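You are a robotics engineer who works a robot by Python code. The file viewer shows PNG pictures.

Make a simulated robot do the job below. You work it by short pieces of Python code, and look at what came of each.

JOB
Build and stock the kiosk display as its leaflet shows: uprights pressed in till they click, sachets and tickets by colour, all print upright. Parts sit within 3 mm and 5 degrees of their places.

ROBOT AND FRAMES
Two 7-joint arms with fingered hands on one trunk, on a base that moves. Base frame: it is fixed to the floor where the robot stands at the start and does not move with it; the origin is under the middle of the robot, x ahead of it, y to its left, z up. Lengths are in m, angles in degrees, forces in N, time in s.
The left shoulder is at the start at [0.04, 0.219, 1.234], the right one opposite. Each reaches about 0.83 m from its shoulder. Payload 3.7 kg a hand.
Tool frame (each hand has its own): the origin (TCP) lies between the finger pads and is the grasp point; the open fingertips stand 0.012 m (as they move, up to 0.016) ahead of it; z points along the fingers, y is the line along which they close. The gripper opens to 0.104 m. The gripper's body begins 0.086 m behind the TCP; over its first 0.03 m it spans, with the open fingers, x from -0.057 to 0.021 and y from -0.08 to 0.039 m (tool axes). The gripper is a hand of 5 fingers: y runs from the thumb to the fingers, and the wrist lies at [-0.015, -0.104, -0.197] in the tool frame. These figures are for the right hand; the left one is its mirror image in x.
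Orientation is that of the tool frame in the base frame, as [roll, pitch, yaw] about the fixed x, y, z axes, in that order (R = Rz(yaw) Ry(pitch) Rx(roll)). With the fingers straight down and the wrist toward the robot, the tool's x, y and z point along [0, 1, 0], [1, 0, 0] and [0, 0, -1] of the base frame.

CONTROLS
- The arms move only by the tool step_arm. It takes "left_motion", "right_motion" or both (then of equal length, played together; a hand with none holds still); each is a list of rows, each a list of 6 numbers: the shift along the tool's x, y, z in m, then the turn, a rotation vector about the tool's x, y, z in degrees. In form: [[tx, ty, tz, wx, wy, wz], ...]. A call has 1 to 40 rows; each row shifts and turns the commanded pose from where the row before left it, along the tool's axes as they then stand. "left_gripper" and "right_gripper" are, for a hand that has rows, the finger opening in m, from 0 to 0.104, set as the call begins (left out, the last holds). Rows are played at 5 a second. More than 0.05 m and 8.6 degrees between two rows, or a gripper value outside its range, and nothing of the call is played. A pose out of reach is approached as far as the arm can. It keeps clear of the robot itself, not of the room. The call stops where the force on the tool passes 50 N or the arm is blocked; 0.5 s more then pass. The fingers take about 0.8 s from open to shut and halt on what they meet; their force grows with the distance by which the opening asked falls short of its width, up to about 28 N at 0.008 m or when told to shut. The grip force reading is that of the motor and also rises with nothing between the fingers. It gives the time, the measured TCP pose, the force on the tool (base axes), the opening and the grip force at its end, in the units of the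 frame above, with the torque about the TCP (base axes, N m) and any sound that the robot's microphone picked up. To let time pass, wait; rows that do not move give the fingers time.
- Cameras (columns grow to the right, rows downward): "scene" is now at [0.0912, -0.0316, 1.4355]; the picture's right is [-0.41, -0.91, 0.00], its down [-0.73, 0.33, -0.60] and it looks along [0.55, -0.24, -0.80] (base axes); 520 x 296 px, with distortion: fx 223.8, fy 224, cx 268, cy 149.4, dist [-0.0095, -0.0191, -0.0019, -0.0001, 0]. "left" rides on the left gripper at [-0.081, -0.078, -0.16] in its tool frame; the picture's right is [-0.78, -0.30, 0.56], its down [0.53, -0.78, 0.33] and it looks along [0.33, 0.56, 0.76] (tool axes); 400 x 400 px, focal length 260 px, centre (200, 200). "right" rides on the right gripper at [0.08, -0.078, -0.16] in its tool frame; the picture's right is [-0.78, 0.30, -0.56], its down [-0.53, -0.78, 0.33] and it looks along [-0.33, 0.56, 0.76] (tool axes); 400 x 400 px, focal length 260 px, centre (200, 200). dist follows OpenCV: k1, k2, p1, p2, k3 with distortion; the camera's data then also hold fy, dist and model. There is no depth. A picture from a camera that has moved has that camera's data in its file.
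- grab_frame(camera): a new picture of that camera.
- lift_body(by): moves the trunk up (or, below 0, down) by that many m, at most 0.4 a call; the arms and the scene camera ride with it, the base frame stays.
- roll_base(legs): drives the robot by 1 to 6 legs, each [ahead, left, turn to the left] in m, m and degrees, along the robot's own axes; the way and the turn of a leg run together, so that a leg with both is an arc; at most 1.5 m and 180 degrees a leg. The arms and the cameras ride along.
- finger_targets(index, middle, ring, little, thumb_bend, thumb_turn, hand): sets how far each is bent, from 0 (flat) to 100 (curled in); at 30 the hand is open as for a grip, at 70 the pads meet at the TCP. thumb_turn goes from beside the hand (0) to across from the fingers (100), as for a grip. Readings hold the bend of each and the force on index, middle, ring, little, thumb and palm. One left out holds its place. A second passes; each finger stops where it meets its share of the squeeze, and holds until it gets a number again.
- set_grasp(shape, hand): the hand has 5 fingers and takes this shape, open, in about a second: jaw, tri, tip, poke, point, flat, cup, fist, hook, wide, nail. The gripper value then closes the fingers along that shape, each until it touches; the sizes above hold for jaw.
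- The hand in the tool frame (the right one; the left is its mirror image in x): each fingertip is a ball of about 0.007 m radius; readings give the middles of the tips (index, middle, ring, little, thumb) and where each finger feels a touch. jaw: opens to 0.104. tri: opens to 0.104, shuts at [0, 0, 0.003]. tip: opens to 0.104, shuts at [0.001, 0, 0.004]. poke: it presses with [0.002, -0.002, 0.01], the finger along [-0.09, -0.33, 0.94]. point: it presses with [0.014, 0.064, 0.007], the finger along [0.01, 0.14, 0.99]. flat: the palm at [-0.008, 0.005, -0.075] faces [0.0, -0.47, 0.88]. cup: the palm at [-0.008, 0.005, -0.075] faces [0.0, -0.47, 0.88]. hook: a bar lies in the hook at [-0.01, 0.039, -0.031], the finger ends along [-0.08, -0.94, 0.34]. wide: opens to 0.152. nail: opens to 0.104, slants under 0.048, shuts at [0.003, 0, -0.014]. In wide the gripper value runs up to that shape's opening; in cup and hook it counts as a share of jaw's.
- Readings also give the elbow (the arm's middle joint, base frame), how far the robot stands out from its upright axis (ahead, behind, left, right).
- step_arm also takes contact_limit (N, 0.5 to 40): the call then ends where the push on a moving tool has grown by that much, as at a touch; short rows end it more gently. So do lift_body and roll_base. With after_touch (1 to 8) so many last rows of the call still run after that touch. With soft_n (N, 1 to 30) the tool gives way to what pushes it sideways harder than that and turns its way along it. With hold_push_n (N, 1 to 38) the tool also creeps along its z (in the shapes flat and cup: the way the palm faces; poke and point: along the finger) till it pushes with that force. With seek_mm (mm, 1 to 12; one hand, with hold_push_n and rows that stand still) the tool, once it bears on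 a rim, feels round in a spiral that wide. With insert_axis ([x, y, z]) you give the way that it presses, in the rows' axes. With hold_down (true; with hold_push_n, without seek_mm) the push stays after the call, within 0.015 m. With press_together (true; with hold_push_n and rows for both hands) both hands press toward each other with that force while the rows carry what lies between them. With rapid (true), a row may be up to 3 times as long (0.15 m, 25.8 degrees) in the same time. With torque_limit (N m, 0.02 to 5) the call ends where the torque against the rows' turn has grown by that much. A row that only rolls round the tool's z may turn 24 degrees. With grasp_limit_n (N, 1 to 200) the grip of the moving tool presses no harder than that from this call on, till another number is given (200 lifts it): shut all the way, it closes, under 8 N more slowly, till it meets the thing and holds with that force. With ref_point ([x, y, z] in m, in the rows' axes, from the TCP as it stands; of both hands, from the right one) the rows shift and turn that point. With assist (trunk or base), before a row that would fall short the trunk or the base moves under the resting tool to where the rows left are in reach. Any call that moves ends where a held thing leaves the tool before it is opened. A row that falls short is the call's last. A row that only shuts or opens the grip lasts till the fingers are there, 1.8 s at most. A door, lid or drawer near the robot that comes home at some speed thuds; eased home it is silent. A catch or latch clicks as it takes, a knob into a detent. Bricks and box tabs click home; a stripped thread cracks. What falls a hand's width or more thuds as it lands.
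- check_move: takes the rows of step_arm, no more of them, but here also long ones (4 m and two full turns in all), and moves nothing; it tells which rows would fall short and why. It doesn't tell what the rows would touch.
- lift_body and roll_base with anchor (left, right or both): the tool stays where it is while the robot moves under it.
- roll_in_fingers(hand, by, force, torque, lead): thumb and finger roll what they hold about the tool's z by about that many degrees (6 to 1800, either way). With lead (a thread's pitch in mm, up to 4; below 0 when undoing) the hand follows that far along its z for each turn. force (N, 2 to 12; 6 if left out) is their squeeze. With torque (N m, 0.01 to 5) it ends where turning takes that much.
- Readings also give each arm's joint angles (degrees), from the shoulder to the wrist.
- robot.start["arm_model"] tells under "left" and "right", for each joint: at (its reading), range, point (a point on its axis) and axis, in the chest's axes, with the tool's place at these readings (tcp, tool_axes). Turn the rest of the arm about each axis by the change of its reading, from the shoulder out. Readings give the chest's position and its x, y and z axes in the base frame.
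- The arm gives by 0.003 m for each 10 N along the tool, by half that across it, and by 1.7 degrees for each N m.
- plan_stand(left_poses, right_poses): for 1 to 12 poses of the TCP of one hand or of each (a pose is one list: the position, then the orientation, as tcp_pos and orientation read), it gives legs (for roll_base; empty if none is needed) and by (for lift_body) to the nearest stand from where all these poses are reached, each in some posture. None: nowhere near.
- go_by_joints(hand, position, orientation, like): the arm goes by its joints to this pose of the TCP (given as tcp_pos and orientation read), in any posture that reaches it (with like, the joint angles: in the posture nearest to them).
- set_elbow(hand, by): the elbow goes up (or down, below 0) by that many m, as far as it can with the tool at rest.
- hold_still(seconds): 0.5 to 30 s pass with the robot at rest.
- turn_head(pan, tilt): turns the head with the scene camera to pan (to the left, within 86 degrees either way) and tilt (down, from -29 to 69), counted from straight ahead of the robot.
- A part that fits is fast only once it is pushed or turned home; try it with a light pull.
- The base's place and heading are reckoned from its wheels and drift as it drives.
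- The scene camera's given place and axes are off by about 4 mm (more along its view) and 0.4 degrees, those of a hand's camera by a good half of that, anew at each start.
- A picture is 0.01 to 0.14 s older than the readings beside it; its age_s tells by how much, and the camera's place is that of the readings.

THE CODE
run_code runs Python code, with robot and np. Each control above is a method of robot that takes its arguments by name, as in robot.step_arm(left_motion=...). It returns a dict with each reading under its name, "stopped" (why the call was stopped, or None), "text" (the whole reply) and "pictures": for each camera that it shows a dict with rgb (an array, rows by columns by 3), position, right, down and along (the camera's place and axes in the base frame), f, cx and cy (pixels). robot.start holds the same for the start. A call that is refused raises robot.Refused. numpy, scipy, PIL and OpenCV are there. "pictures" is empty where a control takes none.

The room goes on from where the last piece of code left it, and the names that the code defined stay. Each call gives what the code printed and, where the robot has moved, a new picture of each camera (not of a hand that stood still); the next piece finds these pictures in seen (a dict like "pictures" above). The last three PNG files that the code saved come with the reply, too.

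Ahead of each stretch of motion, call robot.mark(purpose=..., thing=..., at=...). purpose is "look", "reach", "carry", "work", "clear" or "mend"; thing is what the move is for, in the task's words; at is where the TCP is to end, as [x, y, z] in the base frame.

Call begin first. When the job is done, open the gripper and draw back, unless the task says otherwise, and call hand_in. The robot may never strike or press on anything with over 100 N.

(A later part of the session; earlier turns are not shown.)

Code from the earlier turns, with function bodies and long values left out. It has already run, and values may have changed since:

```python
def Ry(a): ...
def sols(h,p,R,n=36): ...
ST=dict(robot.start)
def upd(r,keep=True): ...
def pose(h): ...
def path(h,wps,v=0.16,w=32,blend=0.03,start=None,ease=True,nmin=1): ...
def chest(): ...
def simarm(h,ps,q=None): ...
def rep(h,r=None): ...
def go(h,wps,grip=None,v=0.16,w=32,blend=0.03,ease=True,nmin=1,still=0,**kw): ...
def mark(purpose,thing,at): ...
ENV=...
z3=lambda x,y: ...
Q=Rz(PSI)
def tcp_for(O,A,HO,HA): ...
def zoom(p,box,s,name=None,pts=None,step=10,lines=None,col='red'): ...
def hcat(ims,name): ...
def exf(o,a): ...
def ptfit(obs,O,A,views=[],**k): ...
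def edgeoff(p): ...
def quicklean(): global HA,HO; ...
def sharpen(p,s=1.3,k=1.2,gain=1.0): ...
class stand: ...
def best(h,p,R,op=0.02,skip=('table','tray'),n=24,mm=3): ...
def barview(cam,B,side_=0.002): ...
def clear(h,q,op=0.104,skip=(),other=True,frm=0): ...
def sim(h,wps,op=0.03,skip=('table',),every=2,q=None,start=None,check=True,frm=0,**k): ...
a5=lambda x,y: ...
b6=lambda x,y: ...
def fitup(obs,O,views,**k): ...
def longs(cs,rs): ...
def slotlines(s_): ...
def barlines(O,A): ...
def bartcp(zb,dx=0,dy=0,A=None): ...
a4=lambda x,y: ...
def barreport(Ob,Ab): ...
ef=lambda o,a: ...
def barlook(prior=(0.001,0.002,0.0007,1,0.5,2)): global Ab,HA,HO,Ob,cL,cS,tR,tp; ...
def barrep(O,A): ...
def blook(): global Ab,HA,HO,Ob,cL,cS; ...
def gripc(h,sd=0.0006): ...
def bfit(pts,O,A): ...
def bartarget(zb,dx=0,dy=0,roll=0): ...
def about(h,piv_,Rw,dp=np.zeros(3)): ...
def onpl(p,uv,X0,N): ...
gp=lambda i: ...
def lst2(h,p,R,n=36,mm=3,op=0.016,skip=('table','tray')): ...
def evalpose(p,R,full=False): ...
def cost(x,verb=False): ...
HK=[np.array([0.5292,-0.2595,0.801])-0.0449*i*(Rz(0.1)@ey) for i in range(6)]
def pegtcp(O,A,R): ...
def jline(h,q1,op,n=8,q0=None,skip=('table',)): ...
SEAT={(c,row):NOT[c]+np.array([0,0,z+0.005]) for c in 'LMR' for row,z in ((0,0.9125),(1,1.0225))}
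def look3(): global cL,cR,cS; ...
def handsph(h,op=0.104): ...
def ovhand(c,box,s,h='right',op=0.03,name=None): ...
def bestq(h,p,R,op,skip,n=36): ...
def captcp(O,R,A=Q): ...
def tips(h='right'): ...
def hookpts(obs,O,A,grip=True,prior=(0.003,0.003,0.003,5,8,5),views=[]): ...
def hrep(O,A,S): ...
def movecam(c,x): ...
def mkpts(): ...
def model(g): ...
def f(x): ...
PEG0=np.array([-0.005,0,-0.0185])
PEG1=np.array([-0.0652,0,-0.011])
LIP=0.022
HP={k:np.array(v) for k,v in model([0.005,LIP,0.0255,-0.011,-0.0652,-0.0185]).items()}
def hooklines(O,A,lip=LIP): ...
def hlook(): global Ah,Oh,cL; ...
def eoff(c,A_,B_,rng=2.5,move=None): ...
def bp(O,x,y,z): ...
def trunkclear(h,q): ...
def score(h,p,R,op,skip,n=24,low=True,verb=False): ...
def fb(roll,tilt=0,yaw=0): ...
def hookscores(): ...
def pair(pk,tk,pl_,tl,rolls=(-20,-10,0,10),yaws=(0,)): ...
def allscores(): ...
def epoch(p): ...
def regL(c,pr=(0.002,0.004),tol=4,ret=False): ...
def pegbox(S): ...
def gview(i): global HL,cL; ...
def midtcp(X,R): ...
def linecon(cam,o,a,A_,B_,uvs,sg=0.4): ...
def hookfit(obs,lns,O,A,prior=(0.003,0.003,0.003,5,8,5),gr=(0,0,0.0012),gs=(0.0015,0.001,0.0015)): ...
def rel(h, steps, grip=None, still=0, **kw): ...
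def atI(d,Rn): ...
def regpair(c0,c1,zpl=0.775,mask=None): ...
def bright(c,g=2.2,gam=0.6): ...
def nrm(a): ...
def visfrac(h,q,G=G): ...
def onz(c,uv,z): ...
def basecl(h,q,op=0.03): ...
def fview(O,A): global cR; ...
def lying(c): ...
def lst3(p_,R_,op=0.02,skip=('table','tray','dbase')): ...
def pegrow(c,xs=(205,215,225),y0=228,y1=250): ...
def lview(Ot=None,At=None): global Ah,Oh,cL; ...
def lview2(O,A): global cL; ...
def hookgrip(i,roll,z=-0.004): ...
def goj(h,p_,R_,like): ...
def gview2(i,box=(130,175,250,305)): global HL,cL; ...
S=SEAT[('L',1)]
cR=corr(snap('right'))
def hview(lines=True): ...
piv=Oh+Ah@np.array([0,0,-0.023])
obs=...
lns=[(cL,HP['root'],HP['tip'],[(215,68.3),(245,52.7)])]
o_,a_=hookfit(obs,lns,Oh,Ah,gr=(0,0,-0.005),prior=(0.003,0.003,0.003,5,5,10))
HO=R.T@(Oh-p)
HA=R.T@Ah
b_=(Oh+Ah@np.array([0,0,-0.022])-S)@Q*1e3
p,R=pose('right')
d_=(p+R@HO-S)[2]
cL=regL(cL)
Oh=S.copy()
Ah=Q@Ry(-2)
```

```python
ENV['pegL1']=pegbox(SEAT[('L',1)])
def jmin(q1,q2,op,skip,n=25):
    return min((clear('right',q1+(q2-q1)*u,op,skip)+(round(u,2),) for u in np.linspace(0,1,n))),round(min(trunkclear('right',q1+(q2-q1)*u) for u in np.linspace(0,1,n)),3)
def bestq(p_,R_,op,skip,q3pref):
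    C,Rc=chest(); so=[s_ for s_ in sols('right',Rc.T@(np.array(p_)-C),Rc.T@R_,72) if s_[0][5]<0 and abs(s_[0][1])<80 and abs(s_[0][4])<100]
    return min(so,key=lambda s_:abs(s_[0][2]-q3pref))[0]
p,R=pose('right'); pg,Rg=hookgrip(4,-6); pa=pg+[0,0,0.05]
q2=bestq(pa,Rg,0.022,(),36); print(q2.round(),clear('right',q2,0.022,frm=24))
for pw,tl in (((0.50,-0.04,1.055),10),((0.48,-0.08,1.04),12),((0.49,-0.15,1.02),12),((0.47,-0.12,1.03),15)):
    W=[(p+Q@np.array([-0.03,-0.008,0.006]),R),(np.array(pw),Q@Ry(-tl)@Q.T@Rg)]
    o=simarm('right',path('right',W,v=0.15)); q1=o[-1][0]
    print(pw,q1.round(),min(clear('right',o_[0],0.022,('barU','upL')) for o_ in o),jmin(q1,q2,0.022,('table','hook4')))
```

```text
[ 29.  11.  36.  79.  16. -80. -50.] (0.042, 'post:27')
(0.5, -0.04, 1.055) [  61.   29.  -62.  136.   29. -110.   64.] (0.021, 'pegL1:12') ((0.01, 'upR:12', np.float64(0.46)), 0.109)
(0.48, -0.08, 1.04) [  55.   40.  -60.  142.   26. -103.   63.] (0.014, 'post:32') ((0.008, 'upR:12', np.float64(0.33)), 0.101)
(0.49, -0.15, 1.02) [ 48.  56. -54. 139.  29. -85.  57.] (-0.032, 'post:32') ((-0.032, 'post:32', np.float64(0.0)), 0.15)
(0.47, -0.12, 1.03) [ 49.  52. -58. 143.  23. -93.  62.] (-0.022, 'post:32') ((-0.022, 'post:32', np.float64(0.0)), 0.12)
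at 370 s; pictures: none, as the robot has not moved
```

```python
def planback(pg,Rg,starts,ends,q3s,op,skip,pre=None,skip1=('barU','upL'),top=4):
    p,R=pose('right'); out=[]
    Sx=[]
    for pw,Rw in starts:
        W=(pre or [])+[(np.array(pw),Rw)]
        o=simarm('right',path('right',W,v=0.15)); 
        if max(o_[1] for o_ in o)>0.002: continue
        Sx.append((W,o[-1][0],min(clear('right',o_[0],op,skip1,frm=24)[0] for o_ in o)))
    for pe,Re_ in ends:
        for q3 in q3s:
            try: q2=bestq(pe,Re_,op,(),q3)
            except ValueError: continue
            o=simarm('right',path('right',[(pg+[0,0,0.03],Rg),(pg,Rg)],start=(np.array(pe),Re_),v=0.15),q2); c3=min(clear('right',o_[0],op,skip,frm=24)[0] for o_ in o)
            for W,q1,c1 in Sx:
                c2,tc=jmin(q1,q2,op,skip,n=13); out.append((min(c1,c2[0],c3,tc),c1,c2,tc,c3,W,q1,np.array(pe),Re_,q2))
    out.sort(key=lambda x:-x[0])
    for o in out[:top]: print(round(o[0],3),o[1:5],o[5][-1][0],o[6].round(),o[7].round(3),o[9].round())
    return out[0]
def tl(a,R_): return Q@Ry(-a)@Q.T@R_
starts=[(pw,tl(a,Rg)) for pw in ((0.50,-0.02,1.06),(0.48,-0.02,1.06),(0.48,0.0,1.075),(0.47,-0.04,1.06)) for a in (10,20)]
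ends=[(pg+np.array(d),tl(a,Rg)) for d in ((0,0,0.05),(-0.03,0.0,0.07),(-0.05,0.02,0.07),(-0.04,0,0.10)) for a in (0,10)]
B=planback(pg,Rg,starts,ends,(36,45),0.022,('table','hook4'),pre=[(p+Q@np.array([-0.03,-0.008,0.008]),R)])
```

```text
0.05 (0.1, (0.05, 'tickets:0', np.float64(1.0)), 0.08, 0.052) [0.48  0.    1.075] [  74.   23.  -72.  137.   37. -114.   79.] [ 0.523 -0.439  0.851] [ 33.   7.  43.  79.  10. -82. -57.]
0.05 (0.095, (0.05, 'tickets:0', np.float64(1.0)), 0.052, 0.052) [0.48  0.    1.075] [  75.   24.  -80.  142.   24. -114.   83.] [ 0.523 -0.439  0.851] [ 33.   7.  43.  79.  10. -82. -57.]
0.047 (0.079, (0.047, 'upR:12', np.float64(0.5)), 0.085, 0.052) [ 0.48 -0.02  1.06] [  65.   26.  -67.  138.   31. -114.   71.] [ 0.523 -0.439  0.851] [ 33.   7.  43.  79.  10. -82. -57.]
0.044 (0.058, (0.044, 'upR:12', np.float64(0.5)), 0.081, 0.052) [ 0.47 -0.04  1.06] [  62.   30.  -63.  142.   31. -114.   68.] [ 0.523 -0.439  0.851] [ 33.   7.  43.  79.  10. -82. -57.]
at 370 s; pictures: none, as the robot has not moved
```

```python
W=[(p+Q@np.array([-0.03,-0.008,0.008]),R),(np.array([0.48,-0.02,1.06]),tl(12,Rg))]
mark('clear','hook 4',W[-1][0])
r=go('right',W,v=0.15)
q2=bestq(pa,Rg,0.022,(),42); c_=jmin(np.array(ST['right_joint angles']),q2,0.022,('table','hook4')); print(c_)
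if c_[0][0]>0.035:
    mark('reach','hook 5',pg); r=goj('right',pa,Rg,q2); print(clear('right',np.array(ST['right_joint angles']),0.022,frm=24)); gview2(4,(110,175,230,305))
```

```text
right t 372.3 stop: None p [0.4822, -0.0195, 1.0586] o [167.6, 5.8, 86.3] F [-0.2, 0.7, 0.2] M [-0.01, -0.07, -0.01] w 0.0245 g 0.0 ff [0.0, 0.1, 0.1, 0.0, 0.1, 0.0] 
   q [78.0, 29.1, -80.3, 139.4, 35.1, -107.8, 83.7] E [0.3441, -0.2975, 1.1774]
   >> right joints allow a turn about the tool's z of: [70.0, -260.0]
((0.05, 'tickets:0', np.float64(1.0)), 0.076)
right t 376.8 stop: None p [0.5225, -0.4374, 0.8508] o [179.8, 5.9, 87.9] F [0.3, -0.9, 0.6] M [0.02, 0.02, 0.0] w 0.0245 g 0.0 ff [0.0, 0.1, 0.1, 0.0, 0.0, 0.1] 
   q [31.5, 7.4, 41.5, 80.5, 11.2, -82.2, -55.1] E [0.2598, -0.1889, 0.9783]
(0.05, 'post:27')
regL n 102 [ 0.42 -0.75 -0.41 -0.02 -0.04  0.03] med 0.13
[[ 17.    1.   46.2]
 [-18.9   1.8  46.9]] [-0.0002, 0.0172, 0.0037] [0.0006, -0.0187, 0.0028] [0.0, 0.1, 0.1, 0.0, 0.0, 0.1]
at 377 s; pictures: scene, right, a.png
```

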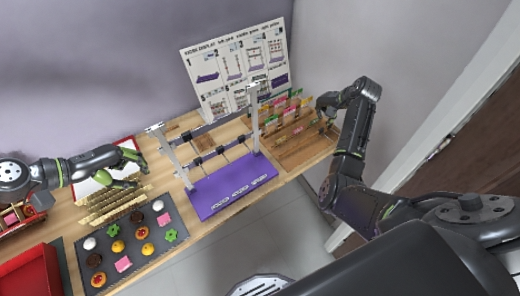

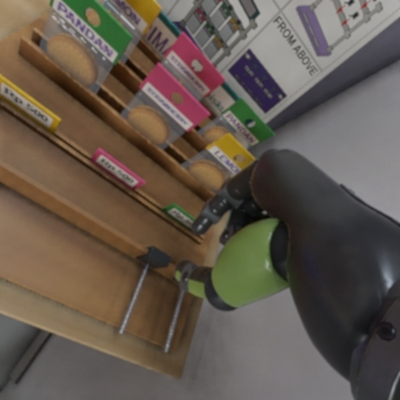

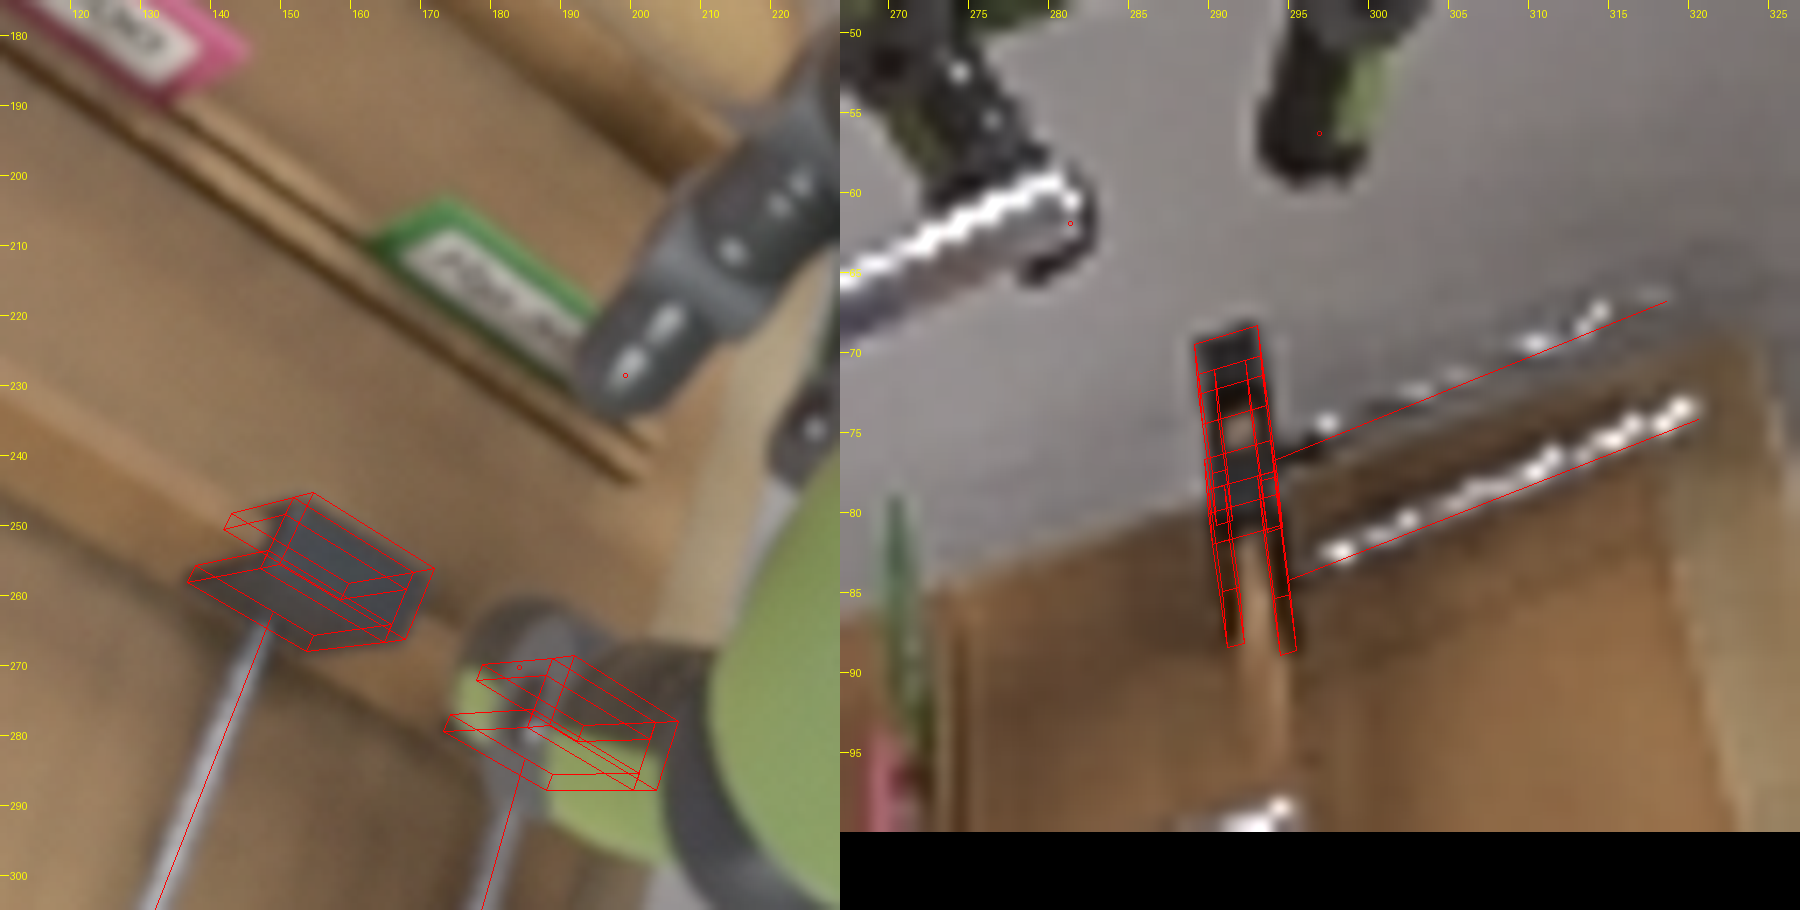

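```python
def pickhook(i):
    T=tips(); m=((T[0]+T[4])/2-HK[i])@Q*1e3; d=np.array([0,0,-3.8])-m; print(m,d)
    r=rel('right',[[d[0],d[1],-30],list(d)],v=0.04,contact_limit=3)
    T=tips(); m=((T[0]+T[4])/2-HK[i])@Q*1e3; print(m)
    if r['stopped'] is None and abs(m[0])<2.5 and abs(m[1])<3 and -6<m[2]<-2.2:
        r=upd(robot.step_arm(right_motion=[[0.]*6]*6,right_gripper=0.0,grasp_limit_n=7.5)); rep('right',r); print(ST['right_touch'])
    gview2(i)
pickhook(4)
```

```text
[-0.9177  1.437  46.5441] [  0.9177  -1.437  -50.3441]
right t 379.5 stop: None p [0.5234, -0.4403, 0.8008] o [-179.9, 5.9, 87.8] F [0.4, 0.3, 0.3] M [-0.02, -0.02, 0.02] w 0.0245 g 0.0 ff [0.0, 0.1, 0.0, 0.0, 0.0, 0.1] 
   q [24.9, 13.3, 32.6, 73.2, 20.7, -71.6, -49.9] E [0.2224, -0.2139, 0.9623]
   >> right joints allow a turn about the tool's z of: [140.0, -60.0]
[ 0.0757 -1.4247 -3.452 ]
right t 381.8 stop: None p [0.5234, -0.4406, 0.8011] o [-179.9, 5.9, 87.8] F [-0.5, -0.4, 0.6] M [0.01, -0.02, -0.02] w 0.0095 g 7.3 ff [5.7, 0.0, 0.1, 0.0, 6.2, 0.0] 
   q [24.9, 13.4, 32.6, 73.2, 20.7, -71.6, -49.9] E [0.2224, -0.2139, 0.9623]
   >> right joints allow a turn about the tool's z of: [140.0, -60.0]
[[0.0007, 0.0037, 0.0032], None, None, None, [0.0004, -0.0058, 0.0029]]
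regL n 103 [ 0.43 -0.74 -0.43 -0.02 -0.04  0.03] med 0.12
[[  9.9  -1.1  -3.5]
 [-11.   -2.   -2.8]] [0.0009, 0.0091, 0.0035] [-0.0001, -0.0118, 0.0029] [5.7, 0.0, 0.1, 0.0, 6.2, 0.0]
at 382 s; pictures: scene, right, a.png
```

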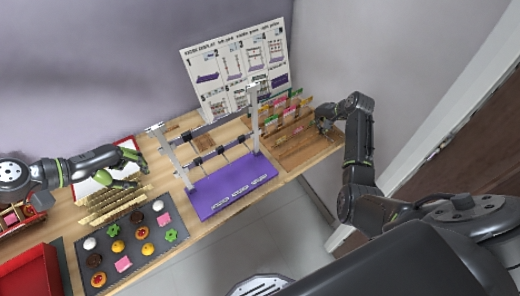

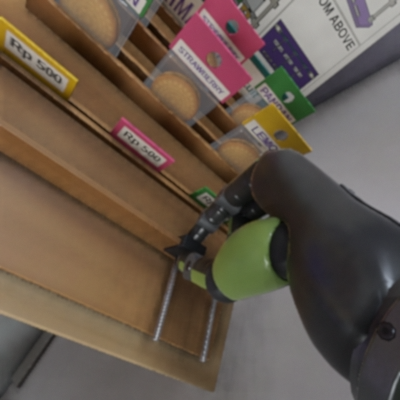

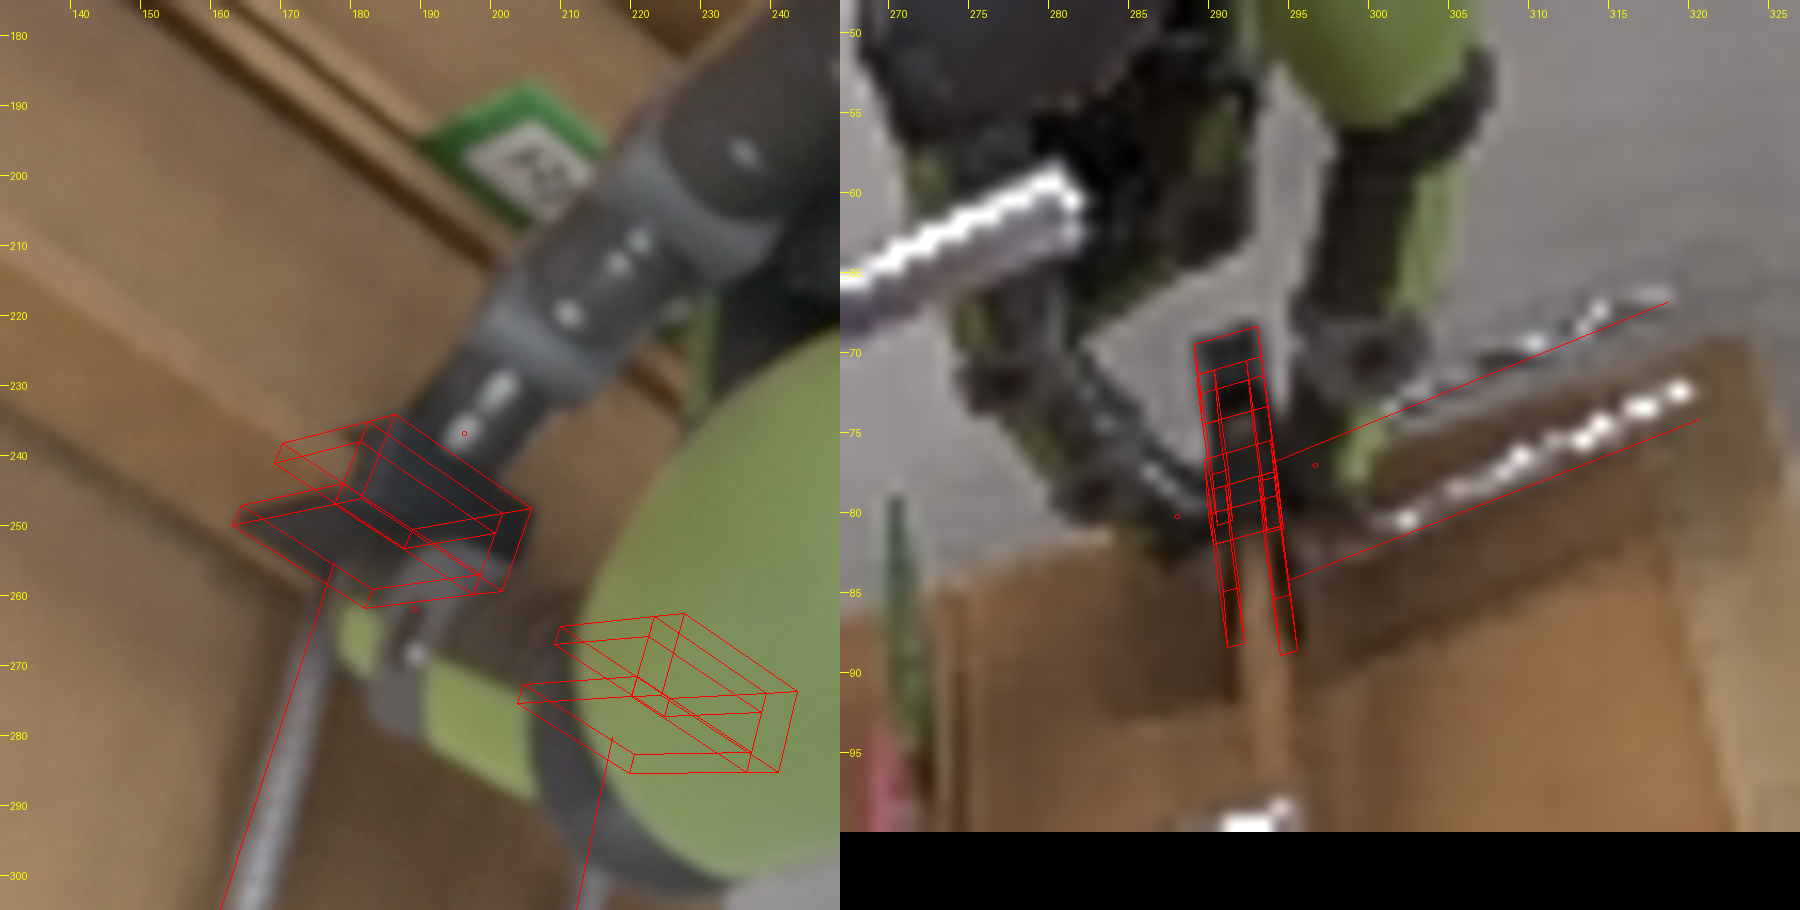

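```python
p,R=pose('right'); HO=R.T@(HK[4]+[0,0,0.0005]-p); HA=R.T@(Q@Ry(-0.5)); ENV.pop('hook4',None)
S=SEAT[('M',1)]
pM,RM=tcp_for(S+Q@np.array([-0.014,0,0.0205]),Q,HO,HA)
mark('carry','hook 5 to the upper middle notch',pM)
W=[(p+[0,0,0.045],R),(np.array([0.512,-0.37,0.90]),R),(np.array([0.50,-0.23,1.0]),tl(8,RM)),(np.array([0.51,-0.11,1.048]),tl(8,RM)),(pM+[-0.03,-0.004,0.002],RM),(pM,RM)]
q,_=sim('right',W,op=0.008,skip=('table','barU','hook5'),v=0.13,every=3)
r=go('right',W,v=0.13)
hlook()
```

```text
23 rows: every row is in reach
   [ 0.523 -0.441  0.801] [ 25  14  32  72  20 -71 -50] e0.000 E [ 0.23 -0.21  0.97] (0.026, 'tickets:1')
   [ 0.523 -0.437  0.844] [ 26  14  32  79  19 -78 -47] e0.000 E [ 0.23 -0.22  0.97] (0.035, 'post:27')
   [ 0.514 -0.38   0.892] [ 24   9  29  97  16 -89 -40] e0.000 E [ 0.23 -0.19  0.96] (0.064, 'post:28')
   [ 0.507 -0.317  0.938] [ 22   3  25 112  12 -97 -34] e0.000 E [ 0.23 -0.15  0.95] (0.089, 'post:21')
   [ 0.502 -0.255  0.982] [  21   -3   19  125    7 -104  -29] e0.000 E [ 0.23 -0.12  0.95] (0.056, 'upR:2')
   [ 0.504 -0.187  1.017] [  23   -9    8  132   -2 -109  -23] e0.000 E [ 0.25 -0.09  0.95] (0.039, 'upR:2')
   [ 0.512 -0.116  1.044] [  25  -14   -5  132  -14 -114  -16] e0.000 E [ 0.27 -0.05  0.97] (0.05, 'upR:10')
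   [ 0.559 -0.063  1.048] [  33  -22  -10  116  -22 -114  -13] e0.000 E [ 0.3  -0.02  1.  ] (0.054, 'upR:10')
   [ 0.579 -0.06   1.047] [  35  -22   -9  111  -22 -111  -11] e0.000 E [ 0.31 -0.02  1.01] (0.056, 'upR:10')
right t 387.4 stop: None p [0.5797, -0.0607, 1.0473] o [-179.4, 6.0, 88.0] F [0.5, 0.0, 1.0] M [0.04, 0.01, -0.02] w 0.0094 g 7.3 ff [6.4, 0.1, 0.0, 0.0, 6.2, 0.1] 
   q [53.6, 16.3, -42.8, 111.7, 26.2, -110.1, 37.8] E [0.3368, -0.2329, 1.064]
   >> right joints allow a turn about the tool's z of: [130.0, -200.0]
regL n 103 [ 0.85 -0.5  -0.37 -0.05  0.03 -0.03] med 0.10
cap rel [-13.7  -0.3  21. ] bottom rel [-13.7  -0.3  -4. ] roll,pitch,yaw [-0.1 -0.   0.1]
[0.0009, 0.0091, 0.0035] [-0.001, -0.0116, 0.002] [6.4, 0.1, 0.0, 0.0, 6.2, 0.1]
at 387 s; pictures: scene, right, a.png, b.png
```

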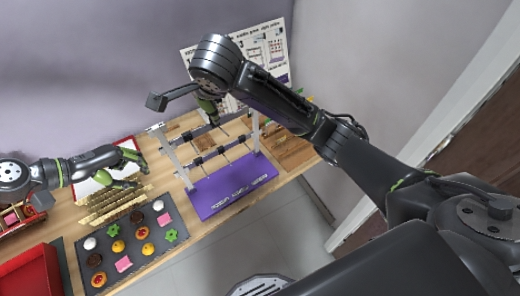

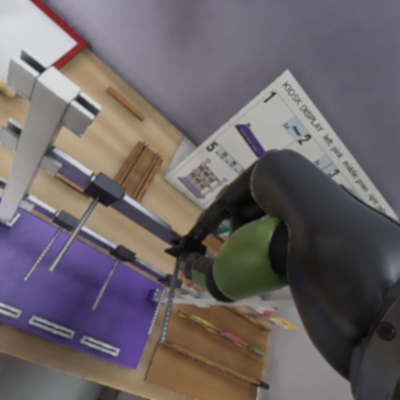

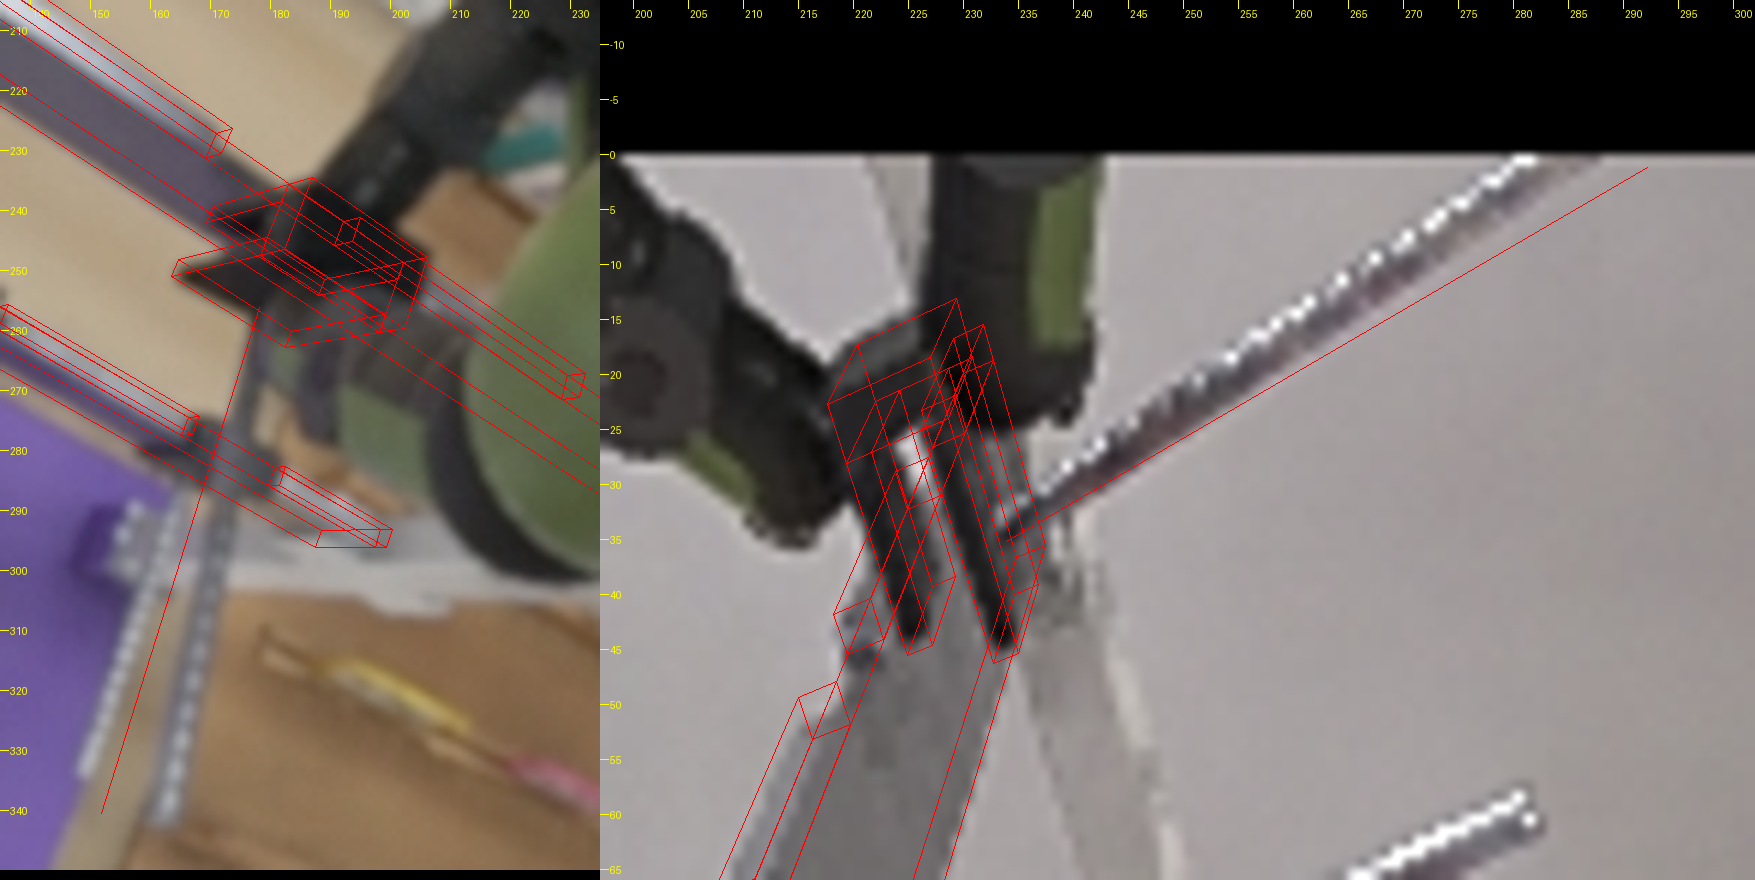

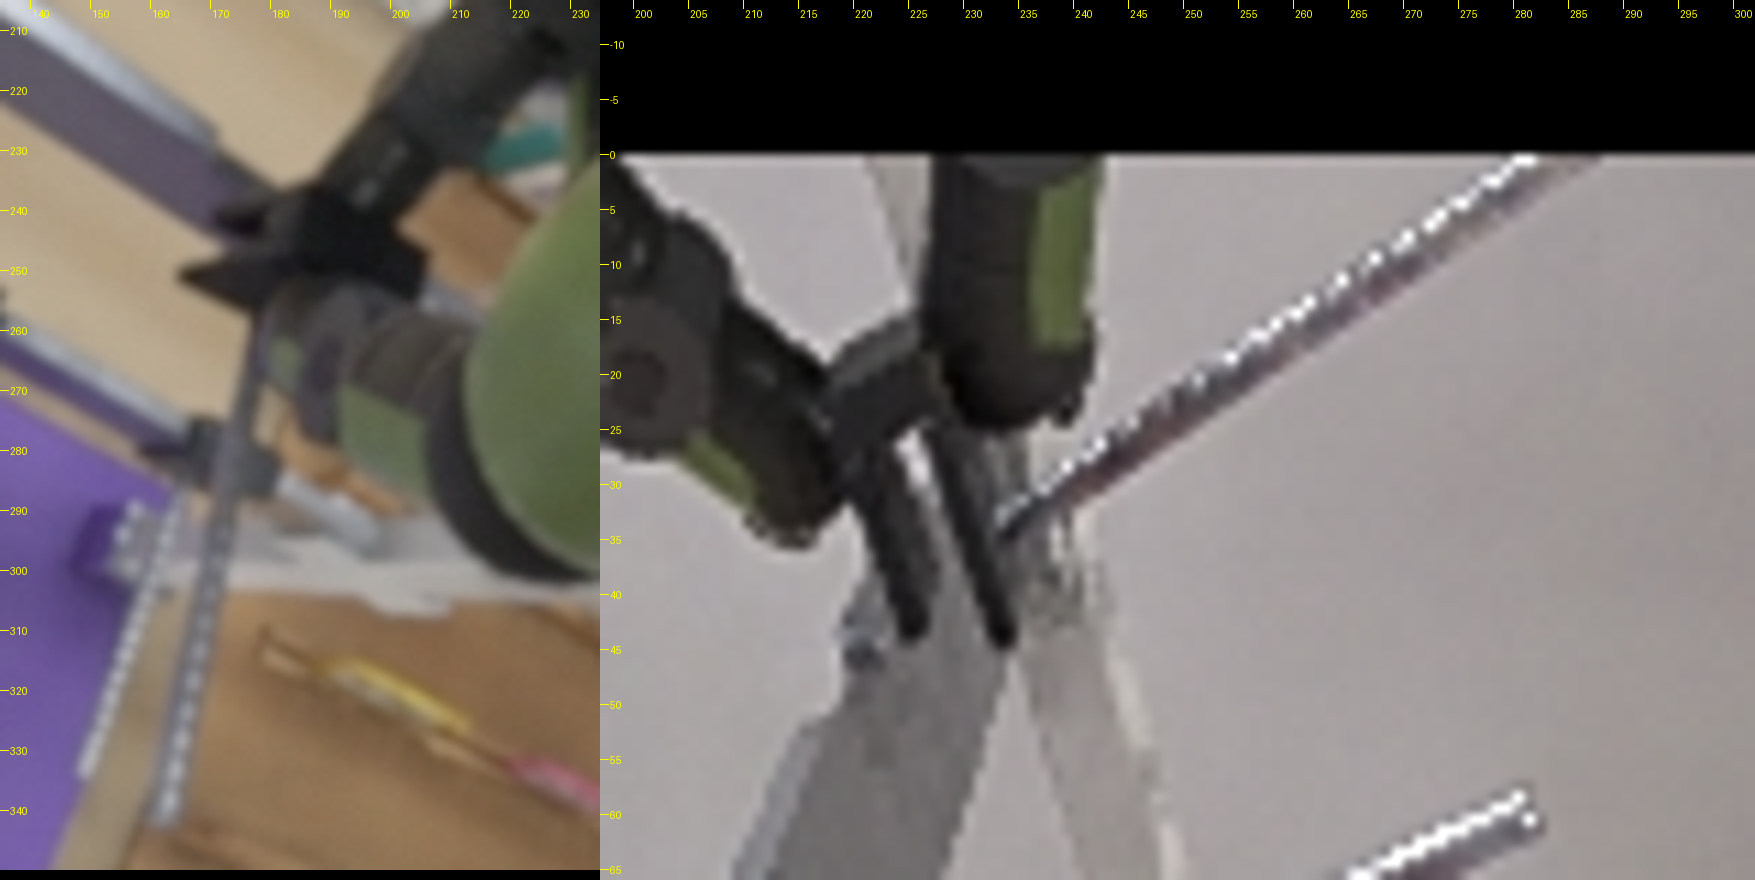

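```python
import inspect
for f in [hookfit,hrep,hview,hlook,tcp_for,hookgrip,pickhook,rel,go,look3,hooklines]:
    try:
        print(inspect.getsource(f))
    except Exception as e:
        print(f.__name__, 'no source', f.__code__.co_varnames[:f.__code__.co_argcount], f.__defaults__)
print(HP)
print(HO,HA,S)
```

```text
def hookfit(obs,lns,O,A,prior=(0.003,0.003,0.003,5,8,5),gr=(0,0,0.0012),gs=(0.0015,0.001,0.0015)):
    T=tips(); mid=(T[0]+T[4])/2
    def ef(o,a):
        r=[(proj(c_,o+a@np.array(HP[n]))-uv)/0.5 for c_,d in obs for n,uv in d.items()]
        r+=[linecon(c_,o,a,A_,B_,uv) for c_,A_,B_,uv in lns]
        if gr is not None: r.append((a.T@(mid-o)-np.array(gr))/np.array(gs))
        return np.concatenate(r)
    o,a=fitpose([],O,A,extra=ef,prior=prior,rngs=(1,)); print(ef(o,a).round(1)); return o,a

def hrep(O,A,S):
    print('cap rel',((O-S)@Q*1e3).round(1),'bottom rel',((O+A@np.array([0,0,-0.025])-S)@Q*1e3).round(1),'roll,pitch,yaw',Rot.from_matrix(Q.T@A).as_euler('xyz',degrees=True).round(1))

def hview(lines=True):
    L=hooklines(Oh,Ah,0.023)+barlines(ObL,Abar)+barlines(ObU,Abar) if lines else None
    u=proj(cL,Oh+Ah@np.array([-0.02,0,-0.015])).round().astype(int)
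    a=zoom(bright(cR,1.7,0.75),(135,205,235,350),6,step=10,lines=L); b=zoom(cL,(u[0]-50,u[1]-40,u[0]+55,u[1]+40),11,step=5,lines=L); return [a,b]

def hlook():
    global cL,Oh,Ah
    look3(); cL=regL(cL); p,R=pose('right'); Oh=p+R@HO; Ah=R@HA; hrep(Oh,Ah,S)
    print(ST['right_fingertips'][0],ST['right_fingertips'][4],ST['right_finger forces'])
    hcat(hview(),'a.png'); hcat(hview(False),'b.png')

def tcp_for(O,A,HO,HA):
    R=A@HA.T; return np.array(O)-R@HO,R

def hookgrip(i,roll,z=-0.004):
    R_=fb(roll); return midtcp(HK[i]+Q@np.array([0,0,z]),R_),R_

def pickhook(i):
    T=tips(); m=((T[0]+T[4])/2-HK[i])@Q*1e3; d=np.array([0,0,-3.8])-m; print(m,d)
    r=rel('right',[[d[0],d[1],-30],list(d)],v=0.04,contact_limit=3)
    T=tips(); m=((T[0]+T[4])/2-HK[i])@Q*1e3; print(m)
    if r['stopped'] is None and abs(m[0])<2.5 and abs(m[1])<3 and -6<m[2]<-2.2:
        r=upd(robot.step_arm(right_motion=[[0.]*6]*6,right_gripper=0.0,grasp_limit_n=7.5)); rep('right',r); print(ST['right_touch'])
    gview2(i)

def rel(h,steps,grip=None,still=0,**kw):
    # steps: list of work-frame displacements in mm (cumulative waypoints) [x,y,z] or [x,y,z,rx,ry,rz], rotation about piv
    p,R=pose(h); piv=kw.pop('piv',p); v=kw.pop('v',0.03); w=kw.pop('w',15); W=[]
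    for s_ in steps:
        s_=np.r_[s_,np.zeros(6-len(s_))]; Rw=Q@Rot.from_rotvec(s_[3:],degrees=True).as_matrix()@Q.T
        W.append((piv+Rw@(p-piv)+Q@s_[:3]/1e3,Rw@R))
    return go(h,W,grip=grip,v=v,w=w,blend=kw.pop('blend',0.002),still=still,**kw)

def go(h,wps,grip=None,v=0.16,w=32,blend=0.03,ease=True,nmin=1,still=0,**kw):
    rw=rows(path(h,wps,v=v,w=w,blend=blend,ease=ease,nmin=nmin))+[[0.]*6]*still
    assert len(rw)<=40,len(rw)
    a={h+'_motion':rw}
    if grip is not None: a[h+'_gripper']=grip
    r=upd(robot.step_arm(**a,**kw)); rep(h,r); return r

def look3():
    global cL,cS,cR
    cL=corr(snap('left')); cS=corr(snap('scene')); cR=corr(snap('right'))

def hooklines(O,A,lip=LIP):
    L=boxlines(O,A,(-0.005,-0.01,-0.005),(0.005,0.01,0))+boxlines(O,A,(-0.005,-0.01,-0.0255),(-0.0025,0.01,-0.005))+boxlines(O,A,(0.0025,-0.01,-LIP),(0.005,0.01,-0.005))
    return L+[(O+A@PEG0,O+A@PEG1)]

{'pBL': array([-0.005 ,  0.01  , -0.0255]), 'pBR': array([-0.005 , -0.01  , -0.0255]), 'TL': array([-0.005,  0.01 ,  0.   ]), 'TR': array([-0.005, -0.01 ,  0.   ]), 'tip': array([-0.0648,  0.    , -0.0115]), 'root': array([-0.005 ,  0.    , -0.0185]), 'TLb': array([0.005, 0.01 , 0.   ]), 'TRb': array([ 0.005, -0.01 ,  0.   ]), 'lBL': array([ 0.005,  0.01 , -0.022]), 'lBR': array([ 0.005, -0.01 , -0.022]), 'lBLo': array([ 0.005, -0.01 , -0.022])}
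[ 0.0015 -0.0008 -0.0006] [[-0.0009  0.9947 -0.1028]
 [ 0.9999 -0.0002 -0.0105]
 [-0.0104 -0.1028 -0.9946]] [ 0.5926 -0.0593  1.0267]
at 387 s; pictures: none, as the robot has not moved
```

```python
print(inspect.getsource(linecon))
print(PEG0,PEG1,LIP)
p,R=pose('right'); Oh=p+R@HO; Ah=R@HA
obs=[(cL,{'pBL':(234.7,44.8),'lBL':(224.2,44)}),(cR,{'pBL':(164.5,251),'lBL':(170.5,240.5),'tip':(162.3,342)})]
lns=[(cL,PEG0,PEG1,uv) for uv in [(240,30.3),(260,16.5),(280,2.5)]]+[(cR,PEG0,PEG1,uv) for uv in [(174.5,280),(168.3,310)]]
O2,A2=hookfit(obs,lns,Oh,Ah,gr=(0,0,-0.005),prior=(.003,.003,.003,5,5,10))
hrep(O2,A2,S)
Oh,Ah=O2,A2
hcat(hview(),'a.png')
```

```text
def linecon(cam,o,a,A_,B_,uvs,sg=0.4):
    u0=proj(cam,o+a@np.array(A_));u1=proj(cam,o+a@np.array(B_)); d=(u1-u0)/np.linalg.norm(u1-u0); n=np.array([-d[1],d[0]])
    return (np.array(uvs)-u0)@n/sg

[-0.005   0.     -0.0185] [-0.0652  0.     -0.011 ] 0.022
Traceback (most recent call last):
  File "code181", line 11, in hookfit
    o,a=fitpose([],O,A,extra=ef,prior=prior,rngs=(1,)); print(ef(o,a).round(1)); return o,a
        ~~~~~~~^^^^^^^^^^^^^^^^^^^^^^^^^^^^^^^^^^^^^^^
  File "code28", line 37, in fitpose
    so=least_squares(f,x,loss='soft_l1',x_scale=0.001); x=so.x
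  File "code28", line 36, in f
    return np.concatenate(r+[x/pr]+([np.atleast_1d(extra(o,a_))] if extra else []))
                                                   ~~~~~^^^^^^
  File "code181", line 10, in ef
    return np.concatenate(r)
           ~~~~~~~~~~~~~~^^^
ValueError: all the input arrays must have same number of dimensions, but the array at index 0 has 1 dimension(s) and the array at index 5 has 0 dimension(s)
at 387 s; pictures: none, as the robot has not moved
```

```python
lns=[(cL,PEG0,PEG1,[(240,30.3),(260,16.5),(280,2.5)]),(cR,PEG0,PEG1,[(174.5,280),(168.3,310)])]
O2,A2=hookfit(obs,lns,Oh,Ah,gr=(0,0,-0.005),prior=(.003,.003,.003,5,5,10))
hrep(O2,A2,S)
Oh,Ah=O2,A2
hcat(hview(),'a.png')
```

```text
fit mm [ 1.4 -1.8  0.4] deg [5.53 3.16 3.86] sd [0.3 0.9 0.5] [2.69 0.74 0.79] rms 1.01 n 24
[ 0.8 -2.7  1.5  0.8 -0.6  0.9  0.4 -2.4 -0.7 -0.8  0.6  0.2 -0.6  0.1  0.8 -1.1 -0.3  1. ]
cap rel [-12.2  -2.1  21.4] bottom rel [-13.7   0.2  -3.5] roll,pitch,yaw [5.5 3.  4.1]
at 387 s; pictures: a.png
```

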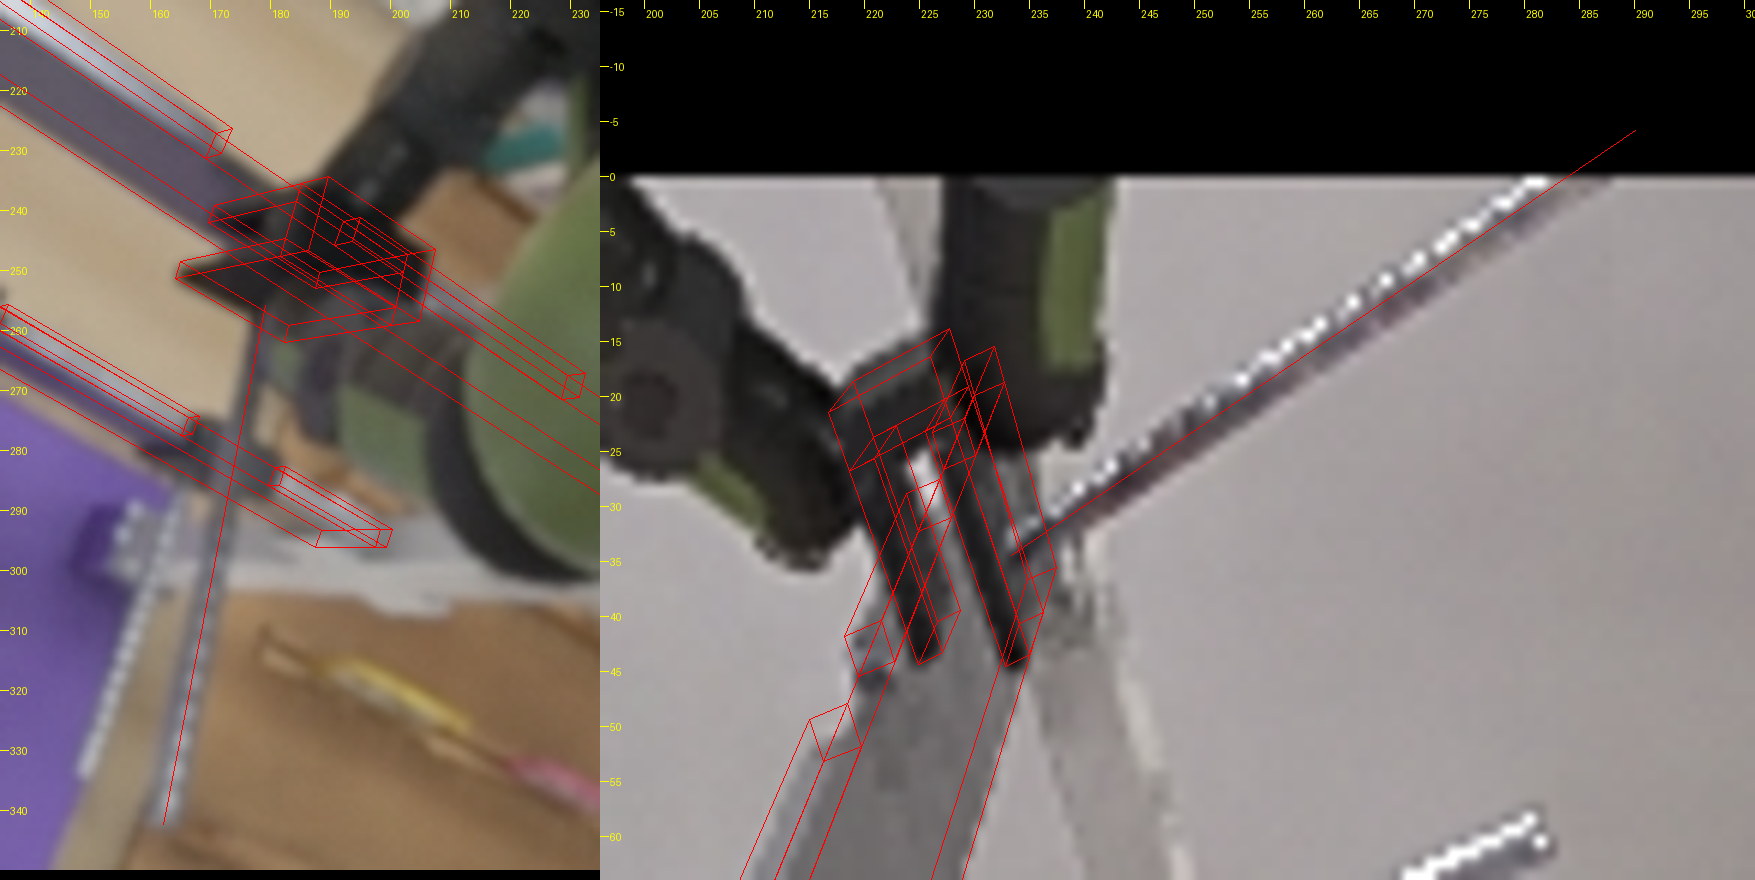

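```python
a=zoom(bright(cR,2.2,0.65),(150,215,225,285),12,step=5); b=zoom(bright(cL,1.6,0.75),(200,0,260,65),13,step=5); hcat([a,b],'a.png')
print(tips()[[0,4]], (tips()[[0,4]]-O2)@Q*1e3)
```

```text
[[ 0.5888 -0.0605  1.0436]
 [ 0.568  -0.0615  1.0455]] [[  8.4508   0.7593  -4.4355]
 [-12.2262  -1.0231  -2.5296]]
at 387 s; pictures: a.png
```

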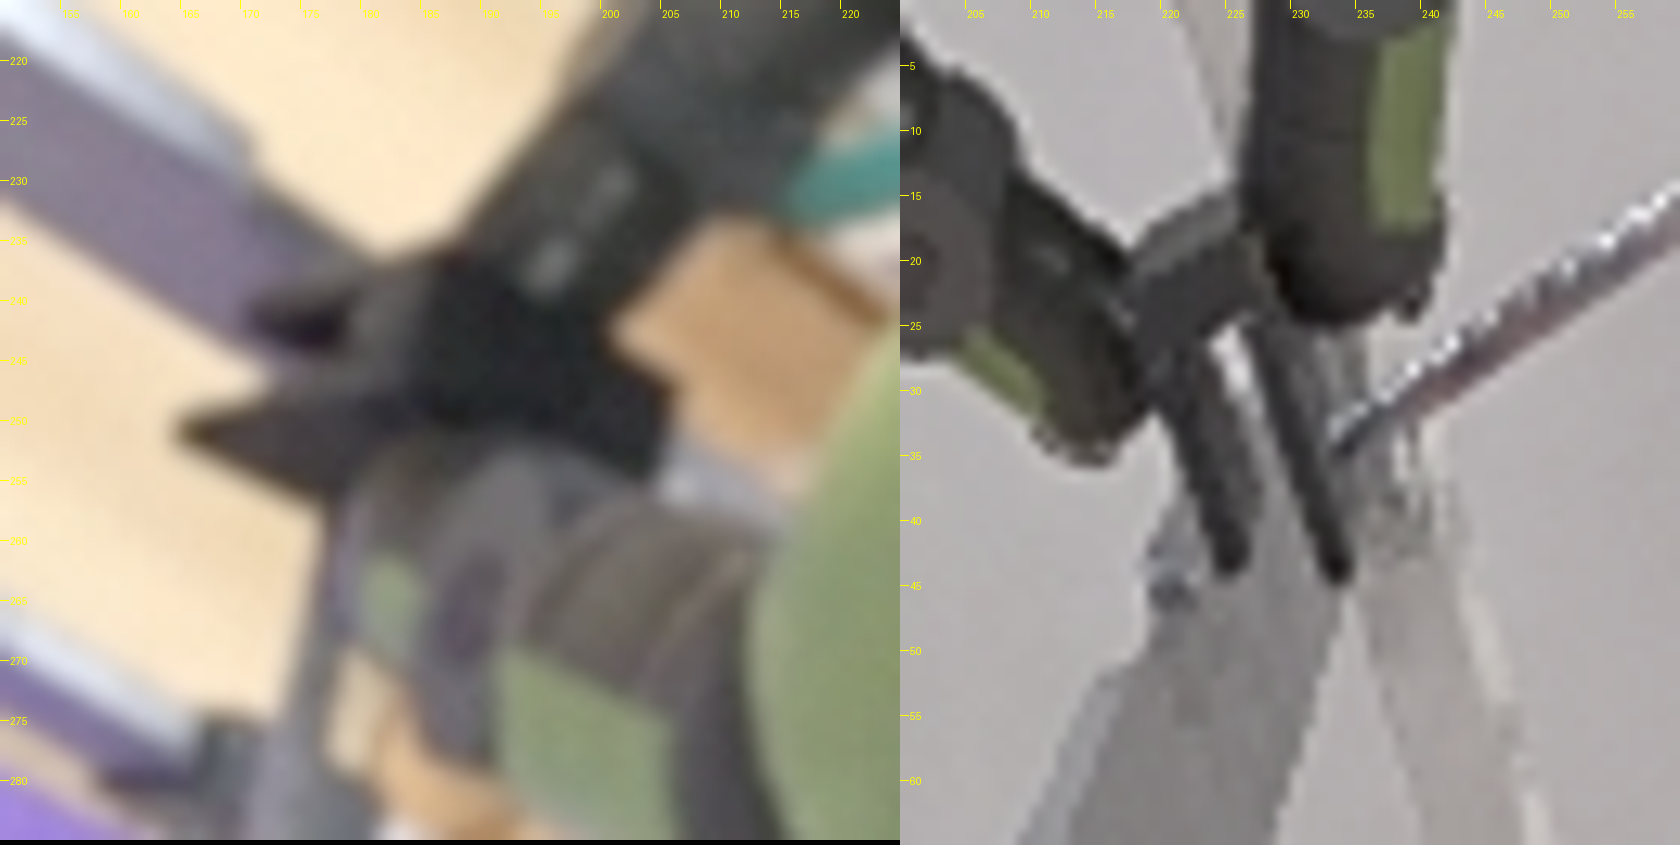

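```python
obs=[(cL,{'pBL':(234,45),'lBL':(224.4,44.2),'TLb':(217,22)}),(cR,{'pBL':(164.5,251),'lBL':(170.5,240.5),'tip':(162.3,342),'TLb':(187.8,235.5),'TRb':(206.5,247)})]
p,R=pose('right'); Oh=p+R@HO; Ah=R@HA
O2,A2=hookfit(obs,lns,Oh,Ah,gr=(0,0,-0.005),prior=(.003,.003,.003,5,5,10))
hrep(O2,A2,S)
Oh,Ah=O2,A2
hcat(hview(),'a.png')
```

```text
fit mm [ 1.2 -1.3  0.3] deg [3.32 3.22 3.94] sd [0.3 0.6 0.4] [1.77 0.64 0.67] rms 1.22 n 30
[ 3.1 -2.5  2.   1.1  0.3  0.1 -0.7  2.2 -0.1 -1.2 -1.1 -0.   1.8 -1.9  1.6 -1.1  0.2 -0.1 -0.7  0.1  0.7 -1.  -0.7  1. ]
cap rel [-12.5  -1.6  21.3] bottom rel [-13.9  -0.2  -3.7] roll,pitch,yaw [3.3 3.1 4.2]
at 387 s; pictures: a.png
```

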